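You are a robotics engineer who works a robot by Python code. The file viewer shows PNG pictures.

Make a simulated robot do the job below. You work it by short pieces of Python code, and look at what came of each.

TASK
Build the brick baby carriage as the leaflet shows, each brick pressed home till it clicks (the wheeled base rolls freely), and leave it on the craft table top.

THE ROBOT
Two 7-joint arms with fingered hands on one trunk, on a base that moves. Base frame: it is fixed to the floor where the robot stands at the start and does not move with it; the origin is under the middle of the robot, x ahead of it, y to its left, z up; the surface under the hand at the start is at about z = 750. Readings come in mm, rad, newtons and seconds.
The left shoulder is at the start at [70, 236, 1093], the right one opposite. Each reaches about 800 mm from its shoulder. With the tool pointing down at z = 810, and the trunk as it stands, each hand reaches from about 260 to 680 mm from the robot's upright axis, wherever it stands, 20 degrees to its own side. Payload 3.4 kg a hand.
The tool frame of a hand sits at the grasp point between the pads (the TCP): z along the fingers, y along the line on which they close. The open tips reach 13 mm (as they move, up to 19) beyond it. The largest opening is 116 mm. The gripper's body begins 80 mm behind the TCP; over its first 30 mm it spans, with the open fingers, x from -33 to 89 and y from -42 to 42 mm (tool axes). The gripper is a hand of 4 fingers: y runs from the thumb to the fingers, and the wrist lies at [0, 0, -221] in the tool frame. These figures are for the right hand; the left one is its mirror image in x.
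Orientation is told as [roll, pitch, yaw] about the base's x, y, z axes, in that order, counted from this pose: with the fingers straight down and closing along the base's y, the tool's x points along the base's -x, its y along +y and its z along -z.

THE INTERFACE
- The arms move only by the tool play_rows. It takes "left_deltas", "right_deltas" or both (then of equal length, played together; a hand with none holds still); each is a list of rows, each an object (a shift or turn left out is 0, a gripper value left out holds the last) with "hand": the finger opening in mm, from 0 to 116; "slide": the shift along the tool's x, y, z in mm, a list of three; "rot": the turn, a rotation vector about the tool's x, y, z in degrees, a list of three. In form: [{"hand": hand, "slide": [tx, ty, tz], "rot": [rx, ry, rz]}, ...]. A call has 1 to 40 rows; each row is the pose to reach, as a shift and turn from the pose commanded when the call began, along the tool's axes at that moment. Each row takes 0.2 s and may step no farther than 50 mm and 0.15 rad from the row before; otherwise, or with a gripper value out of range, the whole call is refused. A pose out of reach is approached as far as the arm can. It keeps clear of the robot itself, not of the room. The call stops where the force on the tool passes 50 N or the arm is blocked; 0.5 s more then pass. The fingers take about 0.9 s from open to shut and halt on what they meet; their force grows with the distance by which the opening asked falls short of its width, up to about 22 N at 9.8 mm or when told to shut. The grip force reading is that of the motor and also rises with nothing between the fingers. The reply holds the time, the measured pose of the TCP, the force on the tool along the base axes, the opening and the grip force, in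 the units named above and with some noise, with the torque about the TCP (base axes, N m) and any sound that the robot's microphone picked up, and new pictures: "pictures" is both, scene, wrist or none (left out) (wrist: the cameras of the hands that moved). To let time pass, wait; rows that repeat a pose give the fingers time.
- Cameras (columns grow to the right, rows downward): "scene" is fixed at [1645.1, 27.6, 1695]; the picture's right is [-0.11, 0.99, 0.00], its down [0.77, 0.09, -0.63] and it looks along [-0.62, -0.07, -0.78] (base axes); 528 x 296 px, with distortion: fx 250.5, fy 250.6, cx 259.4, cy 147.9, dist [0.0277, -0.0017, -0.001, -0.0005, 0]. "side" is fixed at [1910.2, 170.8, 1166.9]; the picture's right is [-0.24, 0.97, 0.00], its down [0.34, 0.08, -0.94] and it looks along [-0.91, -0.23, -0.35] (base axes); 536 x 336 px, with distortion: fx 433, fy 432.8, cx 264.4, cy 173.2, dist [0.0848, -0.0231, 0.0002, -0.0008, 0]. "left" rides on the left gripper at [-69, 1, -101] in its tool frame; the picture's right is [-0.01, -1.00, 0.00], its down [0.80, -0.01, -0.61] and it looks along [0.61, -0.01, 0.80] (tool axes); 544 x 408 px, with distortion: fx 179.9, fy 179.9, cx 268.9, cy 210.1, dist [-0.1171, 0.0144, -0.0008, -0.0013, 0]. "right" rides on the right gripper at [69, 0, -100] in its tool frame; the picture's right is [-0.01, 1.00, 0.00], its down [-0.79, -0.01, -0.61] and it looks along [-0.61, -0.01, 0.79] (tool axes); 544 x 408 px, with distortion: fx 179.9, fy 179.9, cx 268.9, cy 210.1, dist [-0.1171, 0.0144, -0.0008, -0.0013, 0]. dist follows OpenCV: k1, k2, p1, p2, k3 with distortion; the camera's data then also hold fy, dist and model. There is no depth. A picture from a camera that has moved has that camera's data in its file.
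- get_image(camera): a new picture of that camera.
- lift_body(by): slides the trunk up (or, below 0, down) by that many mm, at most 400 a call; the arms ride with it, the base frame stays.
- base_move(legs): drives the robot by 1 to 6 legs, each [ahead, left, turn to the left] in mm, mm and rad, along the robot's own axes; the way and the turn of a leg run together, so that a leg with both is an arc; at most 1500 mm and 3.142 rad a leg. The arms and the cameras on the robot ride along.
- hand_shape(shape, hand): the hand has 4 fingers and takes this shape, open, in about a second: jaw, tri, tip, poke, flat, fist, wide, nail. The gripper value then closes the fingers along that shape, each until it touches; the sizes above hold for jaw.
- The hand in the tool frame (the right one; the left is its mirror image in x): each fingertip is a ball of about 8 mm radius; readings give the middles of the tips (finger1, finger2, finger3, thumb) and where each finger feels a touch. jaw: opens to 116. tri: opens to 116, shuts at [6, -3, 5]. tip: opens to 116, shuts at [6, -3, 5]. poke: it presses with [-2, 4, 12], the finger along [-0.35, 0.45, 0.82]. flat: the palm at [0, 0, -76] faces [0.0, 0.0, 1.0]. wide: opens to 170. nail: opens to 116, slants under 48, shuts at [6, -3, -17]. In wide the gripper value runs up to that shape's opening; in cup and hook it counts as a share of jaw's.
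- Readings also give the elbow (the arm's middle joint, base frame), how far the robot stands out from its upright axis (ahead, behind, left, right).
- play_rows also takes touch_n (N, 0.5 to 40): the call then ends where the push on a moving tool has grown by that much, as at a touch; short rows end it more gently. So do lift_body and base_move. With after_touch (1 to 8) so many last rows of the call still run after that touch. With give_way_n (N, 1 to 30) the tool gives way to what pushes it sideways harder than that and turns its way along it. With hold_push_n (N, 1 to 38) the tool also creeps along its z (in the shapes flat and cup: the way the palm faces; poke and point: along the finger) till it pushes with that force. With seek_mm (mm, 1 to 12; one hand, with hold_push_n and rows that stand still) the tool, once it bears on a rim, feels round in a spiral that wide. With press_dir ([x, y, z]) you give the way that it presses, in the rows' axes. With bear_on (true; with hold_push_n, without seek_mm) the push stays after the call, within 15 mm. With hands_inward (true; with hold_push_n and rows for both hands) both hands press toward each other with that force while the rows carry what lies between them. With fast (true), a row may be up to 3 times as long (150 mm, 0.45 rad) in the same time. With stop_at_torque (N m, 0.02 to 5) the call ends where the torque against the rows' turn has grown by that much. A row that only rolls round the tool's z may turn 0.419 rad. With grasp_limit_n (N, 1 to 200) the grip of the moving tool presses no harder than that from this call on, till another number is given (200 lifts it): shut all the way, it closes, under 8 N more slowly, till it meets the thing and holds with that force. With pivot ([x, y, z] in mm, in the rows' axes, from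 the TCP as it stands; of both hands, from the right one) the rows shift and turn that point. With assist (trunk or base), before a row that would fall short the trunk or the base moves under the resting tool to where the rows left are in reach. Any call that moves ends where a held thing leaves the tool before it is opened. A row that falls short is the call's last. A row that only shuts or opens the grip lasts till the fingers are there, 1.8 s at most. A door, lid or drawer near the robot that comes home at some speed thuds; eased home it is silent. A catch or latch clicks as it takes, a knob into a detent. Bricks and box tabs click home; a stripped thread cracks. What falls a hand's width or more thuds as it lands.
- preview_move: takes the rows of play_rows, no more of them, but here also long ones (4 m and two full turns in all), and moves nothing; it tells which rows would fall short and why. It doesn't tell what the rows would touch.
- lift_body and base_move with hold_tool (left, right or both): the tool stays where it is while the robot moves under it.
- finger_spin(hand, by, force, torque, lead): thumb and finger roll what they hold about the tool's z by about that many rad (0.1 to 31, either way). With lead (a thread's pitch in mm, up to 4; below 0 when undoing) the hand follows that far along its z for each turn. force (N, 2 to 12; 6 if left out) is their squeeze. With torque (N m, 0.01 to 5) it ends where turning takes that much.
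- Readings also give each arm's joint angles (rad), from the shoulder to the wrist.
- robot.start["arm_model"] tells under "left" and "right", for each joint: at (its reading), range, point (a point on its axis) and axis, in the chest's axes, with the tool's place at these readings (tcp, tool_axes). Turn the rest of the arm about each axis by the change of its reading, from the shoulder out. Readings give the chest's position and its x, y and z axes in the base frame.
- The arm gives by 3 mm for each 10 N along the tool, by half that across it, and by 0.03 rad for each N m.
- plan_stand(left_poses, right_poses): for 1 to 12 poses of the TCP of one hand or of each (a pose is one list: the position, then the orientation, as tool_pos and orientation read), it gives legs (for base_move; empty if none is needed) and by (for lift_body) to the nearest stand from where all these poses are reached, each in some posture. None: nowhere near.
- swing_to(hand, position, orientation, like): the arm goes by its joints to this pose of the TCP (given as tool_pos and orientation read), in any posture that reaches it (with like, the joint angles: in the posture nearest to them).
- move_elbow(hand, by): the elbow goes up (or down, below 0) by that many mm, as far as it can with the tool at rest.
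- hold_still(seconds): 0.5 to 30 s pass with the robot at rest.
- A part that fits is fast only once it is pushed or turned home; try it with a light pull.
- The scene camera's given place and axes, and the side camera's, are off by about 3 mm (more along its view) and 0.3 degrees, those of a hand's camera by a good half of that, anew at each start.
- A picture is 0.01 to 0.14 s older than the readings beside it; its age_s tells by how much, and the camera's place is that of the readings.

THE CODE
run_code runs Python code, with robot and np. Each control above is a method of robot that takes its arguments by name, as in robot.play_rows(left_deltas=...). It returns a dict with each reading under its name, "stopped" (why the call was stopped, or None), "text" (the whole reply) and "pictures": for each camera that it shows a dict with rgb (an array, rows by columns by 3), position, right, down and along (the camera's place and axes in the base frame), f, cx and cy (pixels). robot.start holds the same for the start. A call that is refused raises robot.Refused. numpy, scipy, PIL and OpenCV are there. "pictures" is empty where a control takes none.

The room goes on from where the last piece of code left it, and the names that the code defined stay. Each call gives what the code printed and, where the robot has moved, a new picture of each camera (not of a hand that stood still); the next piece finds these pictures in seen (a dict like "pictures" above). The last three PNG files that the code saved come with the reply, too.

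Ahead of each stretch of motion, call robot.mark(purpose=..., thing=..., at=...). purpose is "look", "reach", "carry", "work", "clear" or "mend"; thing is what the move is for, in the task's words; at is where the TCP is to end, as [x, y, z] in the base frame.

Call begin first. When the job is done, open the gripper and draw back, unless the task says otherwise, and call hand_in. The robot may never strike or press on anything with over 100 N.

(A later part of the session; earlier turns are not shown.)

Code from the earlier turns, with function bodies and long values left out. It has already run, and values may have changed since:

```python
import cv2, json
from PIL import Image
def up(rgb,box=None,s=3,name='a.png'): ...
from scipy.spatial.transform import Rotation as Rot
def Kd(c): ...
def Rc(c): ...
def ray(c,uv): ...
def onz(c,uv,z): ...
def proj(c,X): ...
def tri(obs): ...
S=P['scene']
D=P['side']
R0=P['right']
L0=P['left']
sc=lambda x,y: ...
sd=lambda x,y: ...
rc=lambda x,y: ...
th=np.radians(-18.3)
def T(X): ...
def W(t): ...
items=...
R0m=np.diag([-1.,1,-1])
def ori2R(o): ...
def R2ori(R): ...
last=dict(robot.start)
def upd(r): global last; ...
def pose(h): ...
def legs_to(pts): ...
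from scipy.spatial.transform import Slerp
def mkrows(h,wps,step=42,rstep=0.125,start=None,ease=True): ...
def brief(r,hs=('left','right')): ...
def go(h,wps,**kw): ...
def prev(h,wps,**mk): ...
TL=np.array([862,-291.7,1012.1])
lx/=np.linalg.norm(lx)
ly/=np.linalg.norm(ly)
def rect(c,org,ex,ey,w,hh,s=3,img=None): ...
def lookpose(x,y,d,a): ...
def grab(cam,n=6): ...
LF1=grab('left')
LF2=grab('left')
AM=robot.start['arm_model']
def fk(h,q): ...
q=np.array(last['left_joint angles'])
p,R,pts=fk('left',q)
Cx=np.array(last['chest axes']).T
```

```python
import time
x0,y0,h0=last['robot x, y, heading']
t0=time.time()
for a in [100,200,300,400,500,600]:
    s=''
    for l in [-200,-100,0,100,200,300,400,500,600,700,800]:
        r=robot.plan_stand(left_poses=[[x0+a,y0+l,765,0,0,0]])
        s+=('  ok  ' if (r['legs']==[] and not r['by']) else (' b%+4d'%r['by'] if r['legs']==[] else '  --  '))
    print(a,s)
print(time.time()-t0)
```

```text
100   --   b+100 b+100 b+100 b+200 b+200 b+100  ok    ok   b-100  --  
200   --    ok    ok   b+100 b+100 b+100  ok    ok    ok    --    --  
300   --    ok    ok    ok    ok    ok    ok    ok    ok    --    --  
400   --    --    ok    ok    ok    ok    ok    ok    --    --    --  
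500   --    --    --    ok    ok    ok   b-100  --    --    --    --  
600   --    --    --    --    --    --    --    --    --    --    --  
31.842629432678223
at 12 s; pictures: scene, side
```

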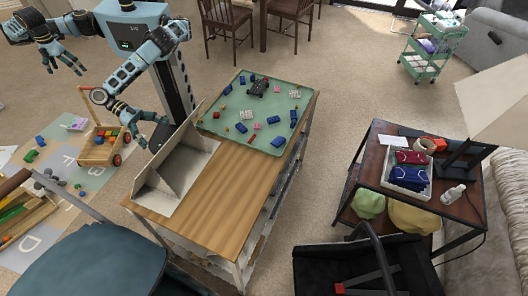

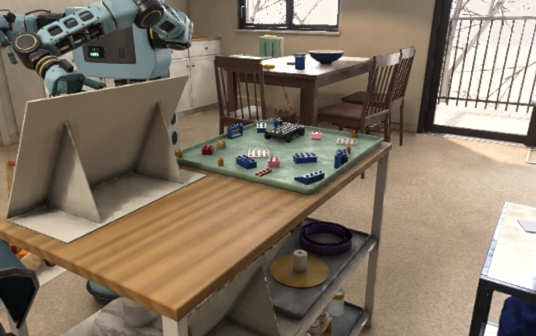

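```python
from scipy.spatial import ConvexHull
from scipy.ndimage import map_coordinates, gaussian_filter
PT=16.0;HB=19.2;HP=6.4;SR=4.8;SH=3.6
def projf(c,X):
    Y=(np.asarray(X,float)-c['position'])@(c['R'] if 'R' in c else Rc(c));d=c['dist']
    x=Y[...,0]/Y[...,2];y=Y[...,1]/Y[...,2];r2=x*x+y*y;k=1+d[0]*r2+d[1]*r2*r2
    return np.stack([c['f']*(x*k+2*d[2]*x*y+d[3]*(r2+2*x*x))+c['cx'],c.get('fy',c['f'])*(y*k+d[2]*(r2+2*y*y)+2*d[3]*x*y)+c['cy']],-1)
class Poly:
    def __init__(s,v):
        s.v=np.array(v,float);h=ConvexHull(s.v);eq=np.unique(np.round(h.equations,5),axis=0);s.eq=eq
        on=np.abs(s.v@eq[:,:3].T+eq[:,3])<1e-2;s.e=[]
        for a in range(len(s.v)):
            for b in range(a):
                f=np.where(on[a]&on[b])[0]
                if len(f)>=2:s.e.append((a,b,f[0],f[1]))
    def samples(s,cam,ds):
        fr=s.eq[:,:3]@cam+s.eq[:,3]>0;Ps=[];Ts=[];K=[]
        for a,b,f,g in s.e:
            if fr[f] or fr[g]:
                d=s.v[b]-s.v[a];L=np.linalg.norm(d)
                if L<3:continue
                t=np.linspace(1.2,L-1.2,max(2,int(L/ds)))
                Ps.append(s.v[a]+np.outer(t,d/L));Ts.append(np.tile(d/L,(len(t),1)));K+= [0 if fr[f]!=fr[g] else 1]*len(t)
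        return np.vstack(Ps),np.vstack(Ts),np.array(K)
    def hit(s,Pn,cam,m=0):
        D_=cam-Pn;den=D_@s.eq[:,:3].T;num=-(Pn@s.eq[:,:3].T+s.eq[:,3]-m+0.05)
        with np.errstate(divide='ignore',invalid='ignore'): t=num/den
        t0=np.where(den<0,t,-np.inf).max(1);t1=np.where(den>0,t,np.inf).min(1)
        return (np.maximum(t0,1e-4)<np.minimum(t1,1))
class Cyl:
    def __init__(s,x,y,z0,z1,r,stud=False): s.c=np.array([x,y]);s.z0=z0;s.z1=z1;s.r=r;s.stud=stud
    def samples(s,cam,ds):
        n=max(12,int(2*np.pi*s.r/ds));a=np.arange(n)*2*np.pi/n;u=np.c_[np.cos(a),np.sin(a)];t=np.c_[-u[:,1],u[:,0],0*a]
        pxy=s.c+s.r*u;fr=((cam[:2]-pxy)*u).sum(1)>0
        Ps=[np.c_[pxy,np.full(n,s.z1)]];Ts=[t];K=[np.where(fr,1,0)+2*s.stud]
        if not s.stud:
            Ps.append(np.c_[pxy,np.full(n,s.z0)][fr]);Ts.append(t[fr]);K.append(np.zeros(fr.sum(),int))
            d=cam[:2]-s.c;D_=np.linalg.norm(d)
            if D_>s.r*1.5:
                for sg in(-1,1):
                    an=np.arctan2(d[1],d[0])+sg*np.arccos(s.r/D_);zz=np.arange(s.z0+1,s.z1-1,ds)
                    Ps.append(np.c_[np.tile(s.c+s.r*np.array([np.cos(an),np.sin(an)]),(len(zz),1)),zz]);Ts.append(np.tile([0,0,1.],(len(zz),1)));K.append(np.zeros(len(zz),int))
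        return np.vstack(Ps),np.vstack(Ts),np.concatenate(K)
    def hit(s,Pn,cam,m=0):
        D_=cam-Pn;o=Pn[:,:2]-s.c;a=(D_[:,:2]**2).sum(1)+1e-9;b=(o*D_[:,:2]).sum(1);c=(o**2).sum(1)-(s.r+m-.05)**2
        q=b*b-a*c;ok=q>0;q=np.sqrt(np.maximum(q,0));ta=(s.z0-m+.05-Pn[:,2])/D_[:,2];tb=(s.z1+m-.05-Pn[:,2])/D_[:,2]
        t0=np.maximum((-b-q)/a,np.minimum(ta,tb));t1=np.minimum((-b+q)/a,np.maximum(ta,tb))
        return ok&(np.maximum(t0,1e-4)<np.minimum(t1,1))
CL=0.1
def box(a,b,z0,z1): return Poly([(sx*(a/2-CL),sy*(b/2-CL),z) for sx in(-1,1) for sy in(-1,1) for z in(z0,z1)])
def studs(nx,ny,z,only=None): return [Cyl((i-(nx-1)/2)*PT,(j-(ny-1)/2)*PT,z,z+SH,SR,True) for i in range(nx) for j in range(ny) if only is None or i==only]
def brick(nx,ny,h): return [box(nx*PT,ny*PT,0,h)]+studs(nx,ny,h)
def slope_(nx,ny,lip=3.4):  # studs at -x, falls toward +x
    a=nx*PT/2-CL;b=ny*PT/2-CL
    return [Poly([(x,y,z) for y in(-b,b) for x,z in[(-a,0),(a,0),(a,lip),(-a+PT,HB),(-a,HB)]])]+studs(nx,ny,HB,0)
def mkshapes():
    return dict(b22=brick(2,2,HB),b42=brick(4,2,HB),p44=brick(4,4,HP),p41=brick(4,1,HP),w2=brick(2,1,2*HB),w4=brick(4,1,2*HB),s22=slope_(2,2),s34=slope_(3,4),
      r2=[Cyl(0,0,0,HB,PT-CL)]+studs(2,2,HB),r1=[Cyl(0,0,0,HB,PT/2-CL)]+studs(1,1,HB),base=[box(8*PT,4*PT,-HP,0)]+studs(8,4,0))
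SHP=mkshapes()
def Rz(a): return Rot.from_euler('z',a).as_matrix()
def M4(R,p): M=np.eye(4);M[:3,:3]=R;M[:3,3]=p;return M
def xf(M,X): return np.asarray(X,float)@M[:3,:3].T+M[:3,3]
inv=np.linalg.inv
def yawof(M): return np.degrees(np.arctan2(M[1,0],M[0,0]))
def MP(x,y,z,yaw): return M4(Rz(np.radians(yaw)),[x,y,z])
def vis_samples(c,parts,occ=(),ds=1.5,kinds=(0,1,2,3),mask=None):
    """parts: list of (shape,M) ; returns world points, tangents, kinds"""
    Ps=[];Ts=[];Ks=[]
    for sh,M in parts:
        cam=xf(inv(M),c['position'])
        for s in (SHP[sh] if isinstance(sh,str) else sh):
            p,t,k=s.samples(cam,ds);Ps.append(xf(M,p));Ts.append(t@M[:3,:3].T);Ks.append(k)
    Pw=np.vstack(Ps);Tw=np.vstack(Ts);Kw=np.concatenate(Ks);ok=np.isin(Kw,kinds)
    Pw,Tw,Kw=Pw[ok],Tw[ok],Kw[ok]
    for lst,m in((parts,0),(occ,1.5)):
        for sh,M in lst:
            Mi=inv(M);cam=xf(Mi,c['position']);pl=xf(Mi,Pw);ok=np.ones(len(Pw),bool)
            for s in (SHP[sh] if isinstance(sh,str) else sh): ok&=~s.hit(pl,cam,m)
            Pw,Tw,Kw=Pw[ok],Tw[ok],Kw[ok]
    uv=projf(c,Pw);h,w=c['rgb'].shape[:2];ok=(uv[:,0]>4)&(uv[:,0]<w-5)&(uv[:,1]>4)&(uv[:,1]<h-5)&((Pw-c['position'])@c['along']>5)
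    if mask is None: mask=c.get('mask')
    if mask is not None:
        ii=np.clip(np.round(uv).astype(int),0,[w-1,h-1]);ok&=~mask[ii[:,1],ii[:,0]]
    return Pw[ok],Tw[ok],Kw[ok]
def measure(c,Pw,Tw,rad):
    uv=projf(c,Pw);t=projf(c,Pw+.2*Tw)-uv;t/=np.linalg.norm(t,axis=1)[:,None]+1e-9;n=np.c_[-t[:,1],t[:,0]]
    s=np.arange(-rad-1,rad+1.01,.25)
    if 'sp' not in c:
        from scipy.ndimage import spline_filter
        c['sp']=[spline_filter(c['rgb'][...,k].astype(float)) for k in range(3)]
    prof=0
    for o in(-.8,0,.8):
        q=uv[:,None]+s[None,:,None]*n[:,None]+o*t[:,None]
        prof=prof+np.stack([map_coordinates(c['sp'][k],[q[...,1],q[...,0]],order=3,prefilter=False,mode='nearest') for k in range(3)],-1)/3
    g=np.linalg.norm(prof[:,4:]-prof[:,:-4],axis=2);s=s[2:-2]
    pk=np.zeros_like(g,bool);pk[:,1:-1]=(g[:,1:-1]>=g[:,:-2])&(g[:,1:-1]>g[:,2:])
    sc_=np.where(pk,g*np.exp(-.5*(s/rad)**2*2),0);i=np.clip(sc_.argmax(1),1,len(s)-2);a=np.arange(len(i))
    gm,g0,gp=g[a,i-1],g[a,i],g[a,i+1];d=s[i]+.25*np.clip(.5*(gm-gp)/(gm-2*g0+gp-1e-9),-1,1)
    w=np.where(sc_.max(1)>0,np.clip((g0-3)/20,0,1),0)
    return uv+d[:,None]*n,n,w
def dM(x,M):  # perturbation in world axes about the piece's origin
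    N=M.copy();N[:3,:3]=Rot.from_rotvec(np.radians(x[3:])).as_matrix()@M[:3,:3];N[:3,3]+=x[:3];return N
def fit(cs,parts,M,free=(0,1,5),occ=(),rads=(5,3,2,1.5,1.5),kinds=(0,1,2,3),prior=None,show=True,ds=1.5):
    """parts: shape name or list of (shape, local M)"""
    if isinstance(parts,str): parts=[(parts,np.eye(4))]
    if isinstance(cs,dict): cs=[cs]
    for c in cs:c['R']=Rc(c)
    free=list(free);M0=M.copy();x=np.zeros(6)
    for rad in rads:
        M=dM(x,M0);obs=[]
        for c in cs:
            Pw,Tw,K=vis_samples(c,[(s,M@L) for s,L in parts],occ,ds,kinds)
            if len(Pw)==0: continue
            m,n,w=measure(c,Pw,Tw,rad);w=w*np.where(K>=2,.6,1);obs.append((c,xf(inv(M),Pw),m,n,w))
        def res(y,wt=True):
            xx=x.copy();xx[free]=y;N=dM(xx,M0)
            return np.concatenate([((projf(c,xf(N,pl))-m)*n).sum(1) for c,pl,m,n,w in obs])
        w=np.concatenate([o[4] for o in obs]);y=x[free].copy()
        for it in range(8):
            r=res(y);J=np.stack([(res(y+.01*np.eye(len(y))[k])-r)/.01 for k in range(len(y))],1)
            ww=w/(1+(r/(.25*rad))**2);A=J.T@(J*ww[:,None])+1e-3*np.eye(len(y));b=J.T@(ww*r)
            if prior is not None:
                pr=1/np.array(prior,float)[free]**2;A+=np.diag(pr);b+=pr*y
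            y-=np.linalg.solve(A,b)
        x[free]=y
    M=dM(x,M0);r=res(y)
    if show: print('fit d',np.round(x,2).tolist(),'pos',np.round(M[:3,3],2).tolist(),'yaw %.2f'%yawof(M),'tilt',np.round(np.degrees(M[:2,2]),2).tolist(),'n',int(w.sum()),'inl %.2f'%((w*(abs(r)<.5)).sum()/w.sum()),'sd',np.round(.5*np.sqrt(np.diag(inv(A))),2).tolist())
    return M
def overlay(c,parts,occ=(),s=6,box_=None,pad=25,name=None,gam=1,col=(255,255,0)):
    Pw,Tw,K=vis_samples(c,parts,occ,1.5,mask=np.zeros(c['rgb'].shape[:2],bool));uv=projf(c,Pw);h,w=c['rgb'].shape[:2]
    if box_ is None: box_=(max(0,int(uv[:,0].min()-pad)),max(0,int(uv[:,1].min()-pad)),min(w,int(uv[:,0].max()+pad)),min(h,int(uv[:,1].max()+pad)))
    x0,y0,x1,y1=box_
    im=cv2.resize(255*(c['rgb'][y0:y1,x0:x1].astype(np.float32)/255)**gam,None,fx=s,fy=s,interpolation=cv2.INTER_CUBIC);im=np.clip(im,0,255).astype(np.uint8).copy()
    for p in uv: cv2.circle(im,(int(round(((p[0]-x0+.5)*s-.5)*8)),int(round(((p[1]-y0+.5)*s-.5)*8))),8,col,-1,cv2.LINE_AA,3)
    if name: Image.fromarray(im).save(name)
    return im
lc=lambda x,y:np.array([190+x/4-.5,y/4-.5])
for z in (750,755,760):
    a=onz(L0,[lc(266,161),lc(408,160),lc(273,316),lc(403,314)],z+HP+SH);print(z,np.linalg.norm(a[0]-a[1])/3,np.linalg.norm(a[0]-a[2])/3,a.mean(0),np.degrees(np.arctan2(*(a[0]-a[2])[1::-1])))
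print(tri([(L0,lc(292,430)),(R0,rc(1130,530)),(D,sd(1413,287))]))
print('base corners',tri([(L0,lc(958,92)),(R0,rc(638,768))]),tri([(L0,lc(1088,180)),(R0,rc(520,738))]),tri([(L0,lc(884,521)),(R0,rc(628,484))]))
```

```text
750 16.326270824373946 16.44523352973492 [491.9 102.7 760. ] 1.7293230300869187
755 16.069002138203548 16.186090234277383 [491.4 102.8 765. ] 1.729323030086926
760 15.811733452033137 15.926946938819826 [491. 103. 770.] 1.7293230300869187
(array([426.4, 114.8, 773.5]), [array([2.9, 1.1]), array([2.4, 1.1]), array([0. , 1.2])])
base corners (array([ 549.4, -101.1,  781.5]), [array([-0.4,  0.4]), array([-0.1,  0.2])]) (array([ 531.2, -160.2,  782.4]), [array([-1.2,  1. ]), array([-0.2,  0.5])]) (array([ 408. , -126.8,  783.1]), [array([-0.5,  0.5]), array([-0.3,  0.5])])
at 12 s; pictures: none, as the robot has not moved
```

```python
ZT=754.0
kind=dict(blueA='b42',win2A='w2',redA='b22',pinkslope='s22',yelA='r1',whiteA='p44',win4='w4',tan='r2',redB='b22',yelB='r1',yelC='r1',whiteB='p44',blueB='b42',pink='b22',redplate='p41',blueC='b42',blueD='b42',win2B='w2',yelD='r1',slope='s34')
def hullpts(sh):
    s=SHP[sh][0]
    if isinstance(s,Poly): return s.v
    a=np.arange(12)*np.pi/6;return np.array([[s.r*np.cos(t),s.r*np.sin(t),z] for t in a for z in(s.z0,s.z1)])
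def fgmap(c):
    im=c['rgb'].astype(float)+5;g=im[...,1]/np.maximum(im[...,0],im[...,2]);return np.clip((1.09-g)/.1,0,1)*2-1
views=[(c,fgmap(c)) for c in(S,D,R0,L0)]
for c,_ in views:c['R']=Rc(c)
def silscore(sh,M,vs):
    t=0;X=xf(M,hullpts(sh))
    for c,fg in vs:
        uv=projf(c,X);x0,y0=np.floor(uv.min(0)).astype(int)-1;x1,y1=np.ceil(uv.max(0)).astype(int)+2
        if x0<0 or y0<0 or x1>fg.shape[1] or y1>fg.shape[0]: continue
        m=np.zeros(((y1-y0)*4,(x1-x0)*4),np.uint8);cv2.fillConvexPoly(m,cv2.convexHull(np.round(((uv-[x0,y0]+.5)*4-.5)*8).astype(np.int32)),255,cv2.LINE_8,3)
        t+=(cv2.resize(m,(x1-x0,y1-y0),interpolation=cv2.INTER_AREA)/255*fg[y0:y1,x0:x1]).sum()
    return t
from scipy.optimize import minimize
POS={}
for n,sh in kind.items():
    X=onz(S,sc(*items[n]),ZT+hullpts(sh)[:,2].max()*.6)
    vs=[views[0],views[1]]+([views[2]] if n in('blueA','win2A','redA','win4','tan','redB','yelC','whiteB','blueB','pink','redplate') else [])+([views[3]] if n in('blueA','redA','pinkslope','whiteA','yelA','win2A') else [])
    rng={'b22':90,'p44':90,'r2':1,'r1':1,'s22':360,'s34':360}.get(sh,180);best=None
    for y in range(0,rng,30):
        o=minimize(lambda p:-silscore(sh,MP(p[0],p[1],ZT,p[2]),vs),[X[0],X[1],y],method='Nelder-Mead',options=dict(initial_simplex=np.array([X[0],X[1],y])+np.r_[np.zeros((1,3)),np.diag([4,4,15])],xatol=.2,fatol=.1))
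        if best is None or o.fun<best.fun:best=o
    POS[n]=MP(best.x[0],best.x[1],ZT,best.x[2]);print(n,best.x,T(POS[n][:3,3]))
MB=MP(478.7,-114,782,-16)
MB=fit([L0,R0],'base',MB,free=(0,1,2,5))
allp=[(kind[n],POS[n]) for n in POS]+[('base',MB)]
overlay(S,allp,s=10,pad=5,name='a.png');overlay(D,allp,s=7,pad=5,name='b.png');overlay(L0,allp,s=5,box_=(230,0,544,170),name='c.png');
```

```text
blueA [ 408.2 -215.5   15.7] [123.2  83.5 754. ]
win2A [ 392.5 -155.5  146.4] [ 89.5 135.5 754. ]
redA [391.2 -80.5 -19.6] [ 64.7 206.3 754. ]
pinkslope [469.   -1.7  88.6] [113.8 305.5 754. ]
yelA [393.6 117.3  32.1] [  4.9 394.8 754. ]
whiteA [491.5 102.5   2. ] [102.4 411.5 754. ]
win4 [ 198.4 -595.2  -51.5] [  43.3 -343.   754. ]
tan [ 654.1 -287.6  -36. ] [379.3  92.2 754. ]
redB [ 714.4 -307.1  -84. ] [442.7  92.6 754. ]
yelB [ 749.6 -384.9   -4.1] [500.6  29.8 754. ]
yelC [ 809.  -232.8  -10.7] [509.2 192.9 754. ]
whiteB [ 690.1 -151.7   16.1] [370.8 232.5 754. ]
blueB [ 787.9 -163.4   49.8] [467.4 252.1 754. ]
pink [771.7 -86.2  87.3] [427.8 320.3 754. ]
redplate [838.  -98.6 158.9] [494.6 329.4 754. ]
blueC [706.6  -7.6 116.5] [341.2 374.5 754. ]
blueD [663.4  96.7  -9.3] [267.5 459.9 754. ]
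win2B [693.9  98.  119. ] [296.1 470.8 754. ]
yelD [587.7 110.2  -1.8] [191.4 449.  754. ]
slope [849.3  25.7 236.6] [466.3 450.9 754. ]
fit d [0.46, 1.57, 1.73, 0.0, 0.0, -0.82] pos [479.16, -112.43, 783.73] yaw -16.82 tilt [0.0, 0.0] n 1062 inl 0.49 sd [0.06, 0.08, 0.11, 0.08]
code10:85: RuntimeWarning: invalid value encountered in cast
  ii=np.clip(np.round(uv).astype(int),0,[w-1,h-1]);ok&=~mask[ii[:,1],ii[:,0]]
at 12 s; pictures: a.png, b.png, c.png
```

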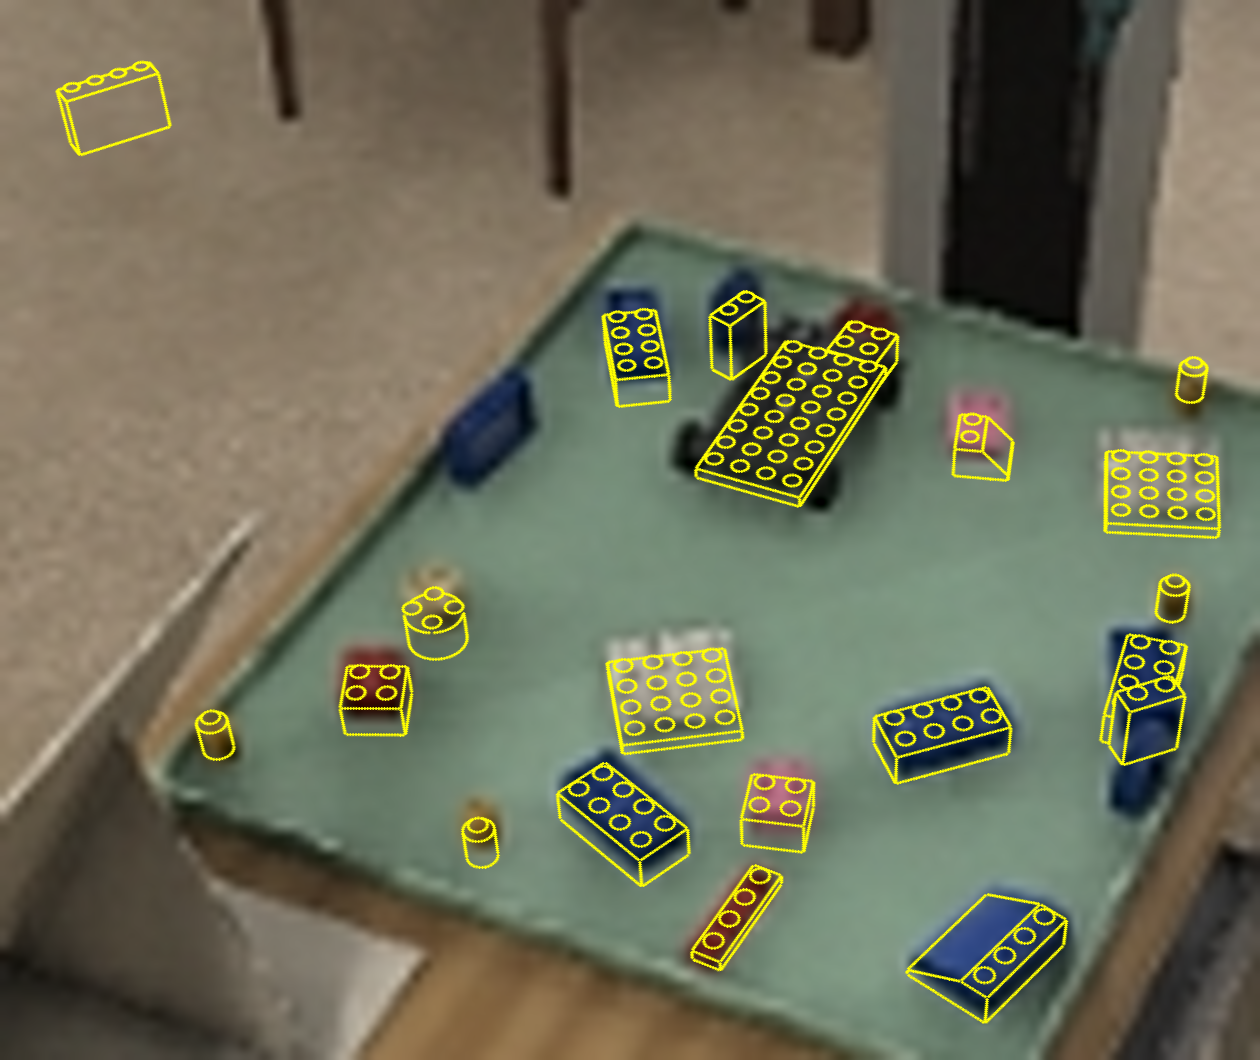

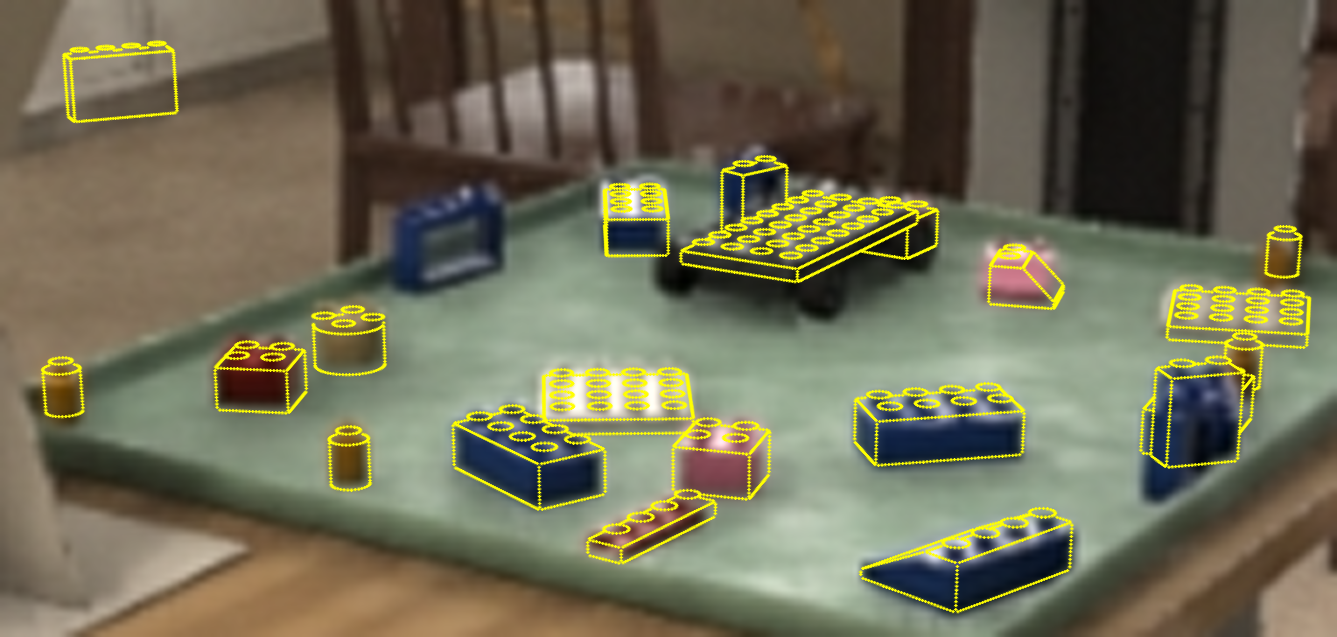

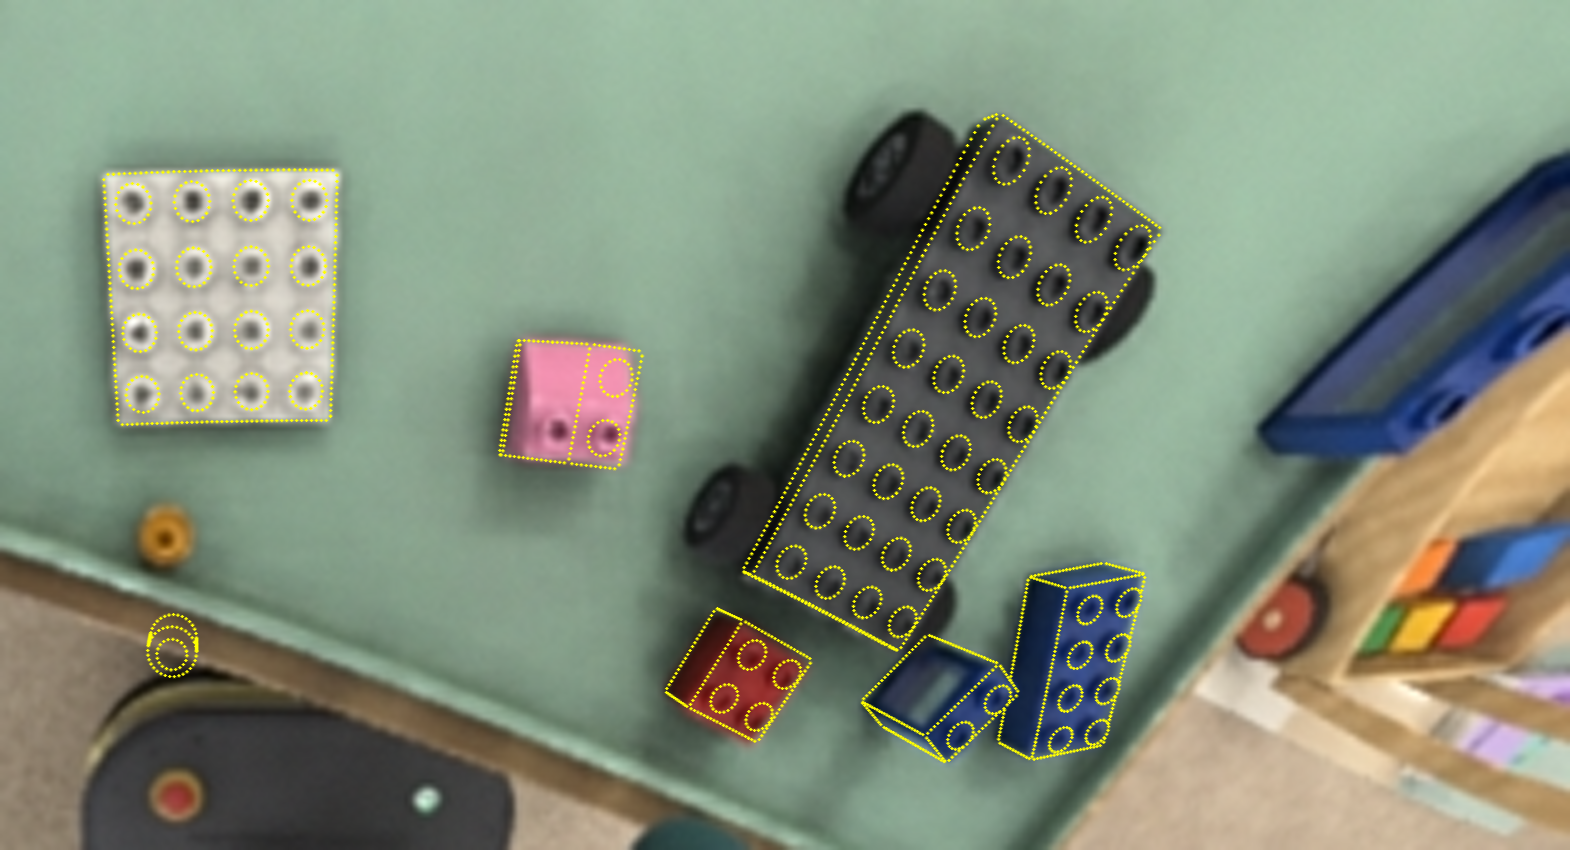

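```python
POS['pinkslope']=MP(469,-1.7,ZT,-1.4);POS['yelA']=MP(426.4,114.8,ZT,0);POS['win4']=MP(508,-282,ZT,-20);POS['win2B']=MP(745,97,ZT,-25)
def Rd(yaw): return Rz(np.radians(yaw))@R0m
stand=(320,-297,35)
x0,y0,h0=last['robot x, y, heading'];h1=th+np.radians(stand[2])
Mnow=M4(Rz(h0),[x0,y0,0]);Mnew=M4(Rz(h1),W([stand[0],stand[1],0]))
goal=M4(Rd(-84),W([432,95,850]));pre=Mnow@inv(Mnew)@goal
print(T(pre[:3,3]))
Rm=Slerp([0,1],Rot.from_matrix([pose('left')[1],pre[:3,:3]]))(.5).as_matrix()
wps=[(W([690,-55,900]),Rm),(pre[:3,3],pre[:3,:3])]
prev('left',wps)
```

```text
[507.4 -47.5 850. ]
every row is in reach
left fingertips at the last pose, as now bent (base frame): [[792.0, -491.0, 847.0], [800.0, -454.0, 846.0], [670.0, -429.0, 846.0], [663.0, -467.0, 846.0]]
at 12 s; pictures: scene, side
```

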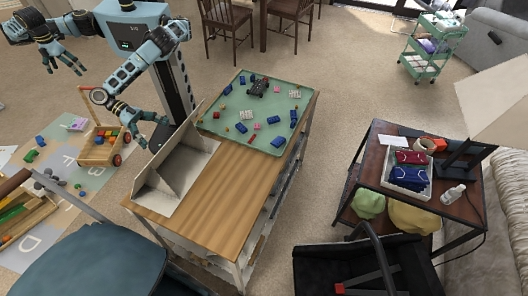

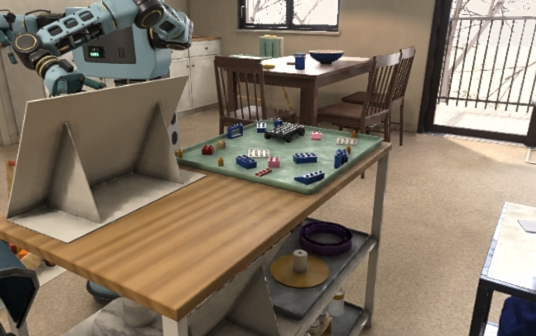

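```python
robot.mark(purpose='reach',thing='red 2x2 brick',at=list(goal[:3,3]))
r=go('left',wps)
CA=grab('left',3)
lg=legs_to([stand]);print(lg)
r=upd(robot.base_move(legs=lg));brief(r);print(r['robot x, y, heading'],T(list(r['robot x, y, heading'][:2])+[0]))
CB=grab('left',3)
r=upd(robot.hand_shape(shape='tri',hand='left'));print(r['text'])
CC=grab('left',3)
up(CC['rgb'].astype(np.uint8),None,3,'a.png')
```

```text
stopped: None clock 15.0
left pos [730.8, -460.4, 849.7] T [506.4 -47.8 849.7] ori [0.001, -0.009, -1.759] F [-0.7, -1.0, 0.2] tq [-0.03, 0.02, 0.02] w 115.9 g 0.1 q [2.016, 1.428, -2.117, 2.471, -1.611, 1.449, -2.306] elb [ 254.7  127.  1105.3]
  > left joints allow a turn about the tool's z of: [0.698, -5.236]
[[70.54930407501328, 71.18010795102464, 0.286469985083053]]
stopped: None clock 16.9
left pos [704.1, -302.1, 850.1] T [431.4  94.1 850.1] ori [0.001, -0.012, -1.474] F [0.7, -0.2, 0.0] tq [-0.01, 0.02, 0.01] w 115.9 g 0.1 q [2.016, 1.428, -2.117, 2.47, -1.609, 1.45, -2.309] elb [ 142.   190.8 1107.4]
right pos [871.6, -744.2, 1019.2] T [ 729.2 -273.  1019.2] ori [0.0, 0.002, 0.29] F [0.4, 0.7, -0.5] tq [0.0, 0.0, -0.02] w 115.8 g 0.0 q [1.536, 1.044, -1.004, 2.194, -1.251, 2.011, 2.787] elb [ 770.6 -543.8 1106. ]
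[476.7, -639.6, 0.289] [ 321.4 -297.7    0. ]
clock: 17.9
left_tool_pos: [704.4, -301.8, 849.8]
left_orientation: [-0.001, -0.012, -1.474]
left_force: [0.2, 0.4, 0.4]
left_wrist_torque: [-0.02, 0.0, 0.02]
left_gripper_width: 115.9
left_grasp_force: 0.1
left_shape: tri
left_fingertips: [[-19.4, 65.2, 4.7], [19.4, 66.3, 5.1], [18.4, -66.3, 5.7], [-18.9, -66.6, 5.3]]
left_joint angles: [2.016, 1.428, -2.117, 2.468, -1.609, 1.45, -2.309]
left_elbow: [459.7, -119.4, 1107.4]
right_tool_pos: [871.9, -743.8, 1019.1]
right_orientation: [0.0, 0.002, 0.29]
right_force: [0.2, 1.0, -0.2]
right_wrist_torque: [0.03, -0.02, 0.05]
right_gripper_width: 115.8
right_grasp_force: 0.1
right_shape: jaw
right_fingertips: [[18.9, 65.8, 4.6], [-18.6, 66.7, 5.3], [-18.7, -66.8, 6.2], [19.4, -65.5, 4.9]]
right_joint angles: [1.536, 1.044, -1.004, 2.194, -1.251, 2.011, 2.787]
right_elbow: [825.9, -1014.3, 1106.0]
trunk travel left (down, up): [-600.0, 340.0]
robot x, y, heading: [476.7, -639.6, 0.289]
stands out: [396.0, 263.0, 570.0, 531.0]
chest position: [477.8, -637.3, 1093.9]
chest axes: [[0.9583, 0.2858, -0.0019], [-0.2858, 0.9583, -0.0002], [0.0018, 0.0007, 1.0]]
at 18 s; pictures: scene, right, left, side, a.png
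```

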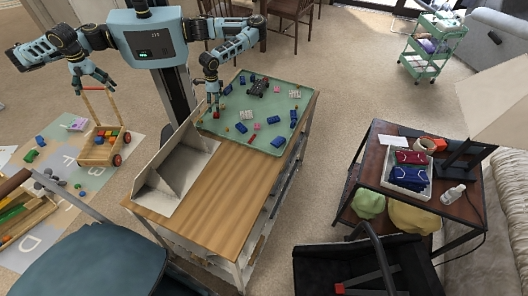

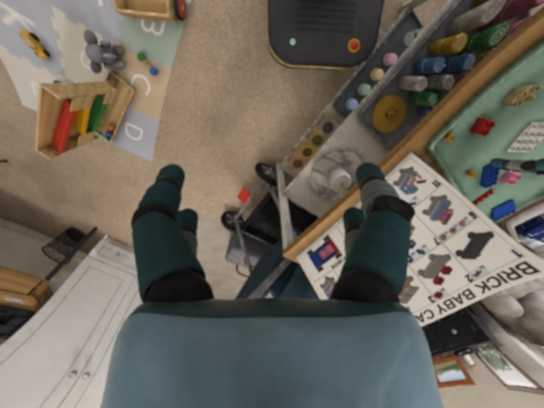

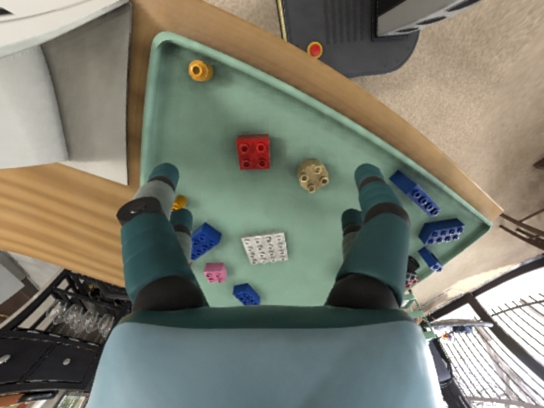

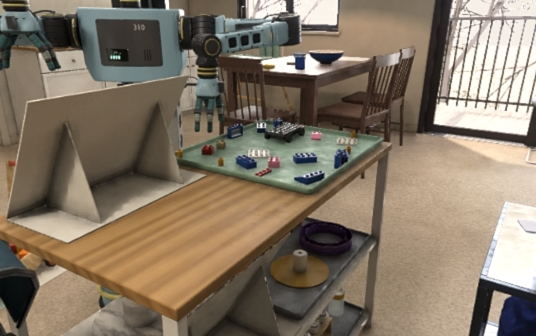

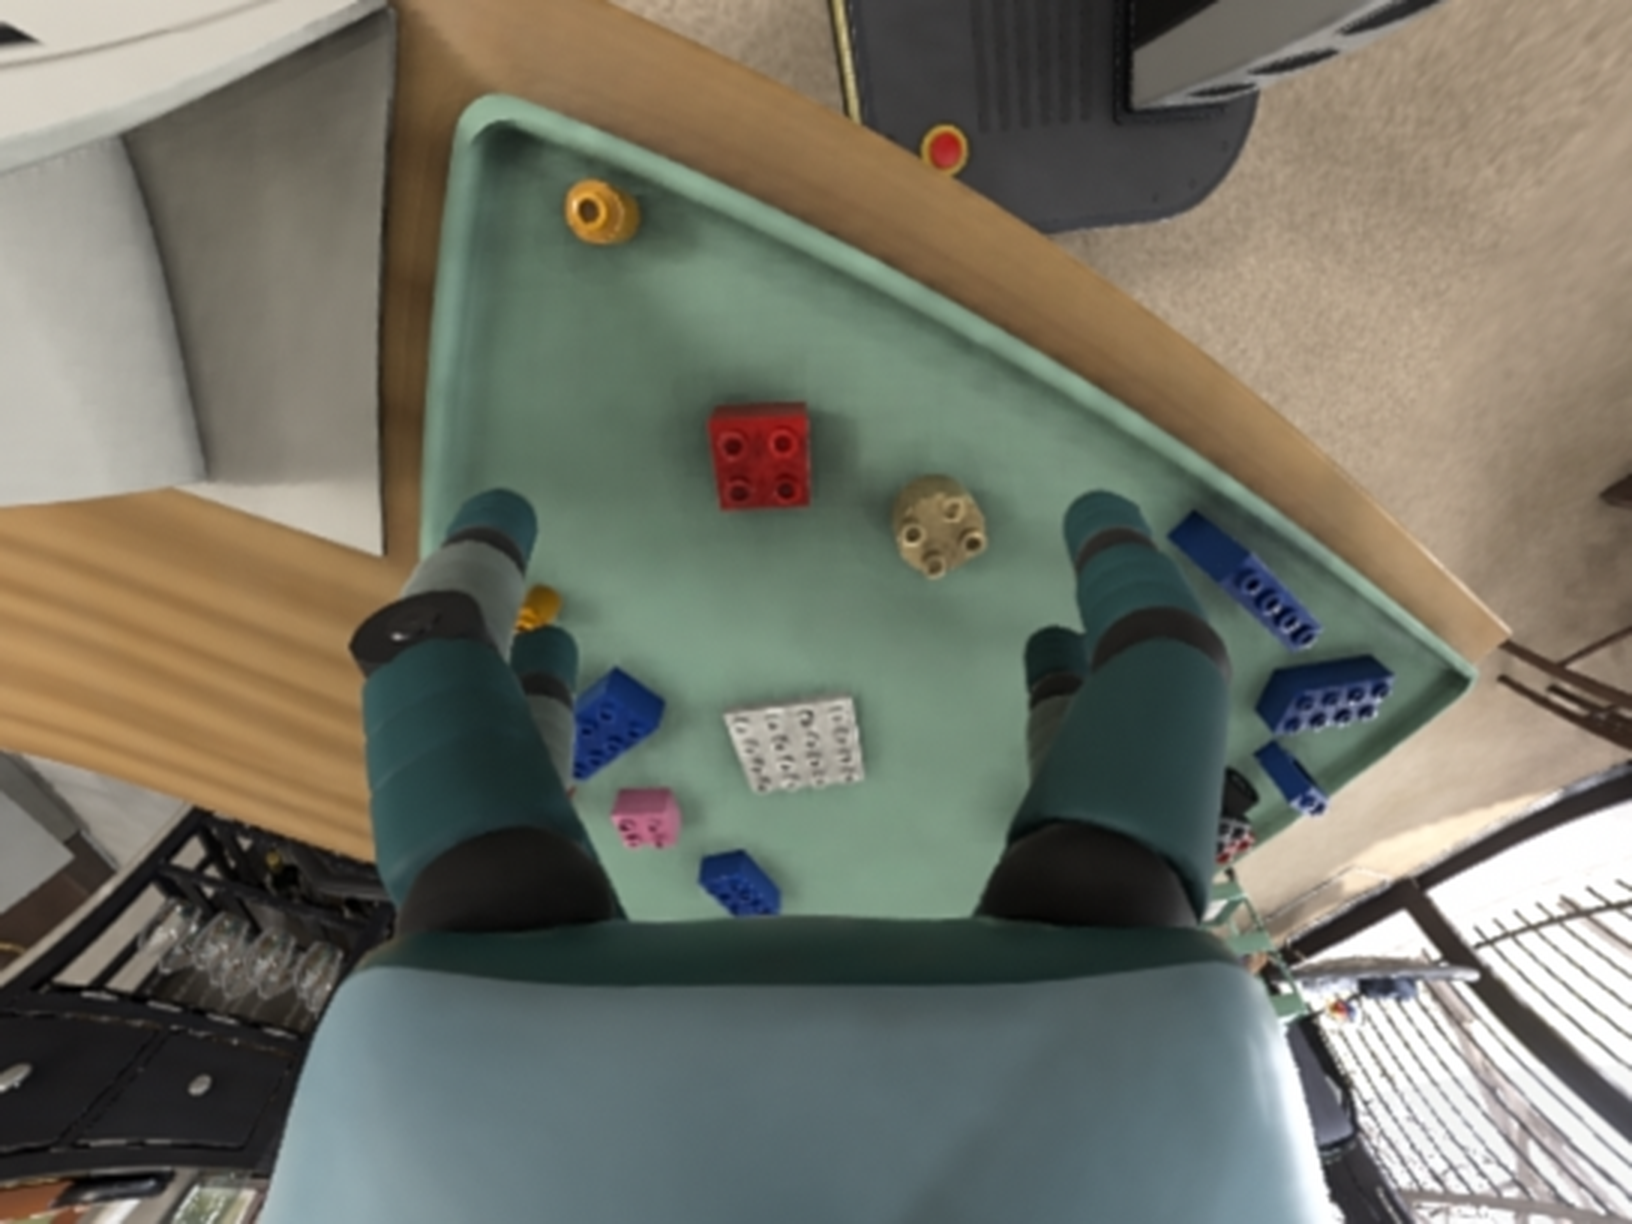

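```python
CC=grab('left',6)
print([np.round(robot.get_image(camera='left')['pictures']['left']['position'],2).tolist() for i in range(3)])
print(robot.get_image(camera='left').keys())
POS['tan']=MP(654.1,-287.6,ZT,-36+15)
ims=[]
for n in ['redB','tan','yelB','whiteB','win4']:
    print(n)
    if n=='win4':
        a=onz(CC,np.array([[1252,585],[1306,630]])/3-.5,ZT+2*HB+SH);print(a);POS[n]=MP(*a.mean(0)[:2],ZT,np.degrees(np.arctan2(*(a[0]-a[1])[1::-1])))
    if n=='tan':
        a=onz(CC,np.array([[911,534],[953,511],[974,543],[934,567]])/3-.5,ZT+HB+SH);print(a);POS[n]=MP(*a.mean(0)[:2],ZT,np.degrees(np.arctan2(*(a[0]-a[1])[1::-1])))
    if n=='yelB':
        a=onz(CC,np.array([590,208])/3-.5,ZT+HB+SH);POS[n]=MP(*a[:2],ZT,0)
    M=fit(CC,kind[n],POS[n],rads=(8,5,3,2,1.5))
    M=fit([CA,CC],kind[n],M,free=(0,1,2,5),rads=(3,2,1.5,1.5))
    POS[n]=M
ps=[(kind[n],POS[n]) for n in ['redB','tan','yelB','whiteB','win4']]
overlay(CC,ps,s=6,pad=8,name='a.png');overlay(CA,ps,s=6,pad=8,name='b.png');overlay(CC,ps[:2],s=14,pad=8,name='c.png');
```

```text
[[711.2, -368.7, 952.0], [711.2, -368.7, 952.0], [711.2, -368.7, 952.0]]
dict_keys(['stopped', 'text', 'taken', 'pictures'])
redB
fit d [5.71, 2.34, 0.0, 0.0, 0.0, 2.11] pos [720.1, -304.8, 754.0] yaw -81.92 tilt [0.0, 0.0] n 196 inl 0.77 sd [0.06, 0.07, 0.26]
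fit d [-0.06, 0.1, -0.34, 0.0, 0.0, -0.08] pos [720.03, -304.7, 753.66] yaw -82.00 tilt [0.0, 0.0] n 388 inl 0.75 sd [0.05, 0.1, 0.18, 0.23]
tan
[[ 665.1 -286.3  776.8]
 [ 652.1 -296.9  776.8]
 [ 641.2 -285.5  776.8]
 [ 653.5 -273.9  776.8]]
fit d [-0.06, -0.26, 0.0, 0.0, 0.0, -8.05] pos [652.92, -285.91, 754.0] yaw 31.11 tilt [0.0, 0.0] n 127 inl 0.65 sd [0.1, 0.1, 1.1]
fit d [0.19, -0.2, 0.37, 0.0, 0.0, 1.14] pos [653.11, -286.11, 754.37] yaw 32.25 tilt [0.0, 0.0] n 248 inl 0.64 sd [0.11, 0.16, 0.25, 0.93]
yelB
fit d [0.3, 0.85, 0.0, 0.0, 0.0, 54.64] pos [771.49, -374.56, 754.0] yaw 54.64 tilt [0.0, 0.0] n 78 inl 0.81 sd [0.09, 0.07, 3.95]
fit d [-0.17, 0.0, 0.26, 0.0, 0.0, 37.64] pos [771.32, -374.56, 754.26] yaw 92.28 tilt [0.0, 0.0] n 150 inl 0.67 sd [0.11, 0.07, 0.26, 3.14]
whiteB
fit d [2.52, 2.84, 0.0, 0.0, 0.0, -0.61] pos [692.59, -148.9, 754.0] yaw 15.51 tilt [0.0, 0.0] n 388 inl 0.63 sd [0.08, 0.11, 0.19]
fit d [0.07, -0.23, -0.11, 0.0, 0.0, -0.18] pos [692.66, -149.13, 753.89] yaw 15.33 tilt [0.0, 0.0] n 790 inl 0.60 sd [0.07, 0.3, 0.23, 0.16]
win4
[[ 537.4 -291.7  796. ]
 [ 497.5 -275.   796. ]]
fit d [-1.1, 1.92, 0.0, 0.0, 0.0, -3.3] pos [516.37, -281.4, 754.0] yaw -25.97 tilt [0.0, 0.0] n 192 inl 0.72 sd [0.15, 0.09, 0.17]
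fit d [-0.86, 0.48, -1.02, 0.0, 0.0, -0.09] pos [515.51, -280.92, 752.98] yaw -26.06 tilt [0.0, 0.0] n 392 inl 0.71 sd [0.19, 0.13, 0.14, 0.14]
at 18 s; pictures: a.png, b.png, c.png
```

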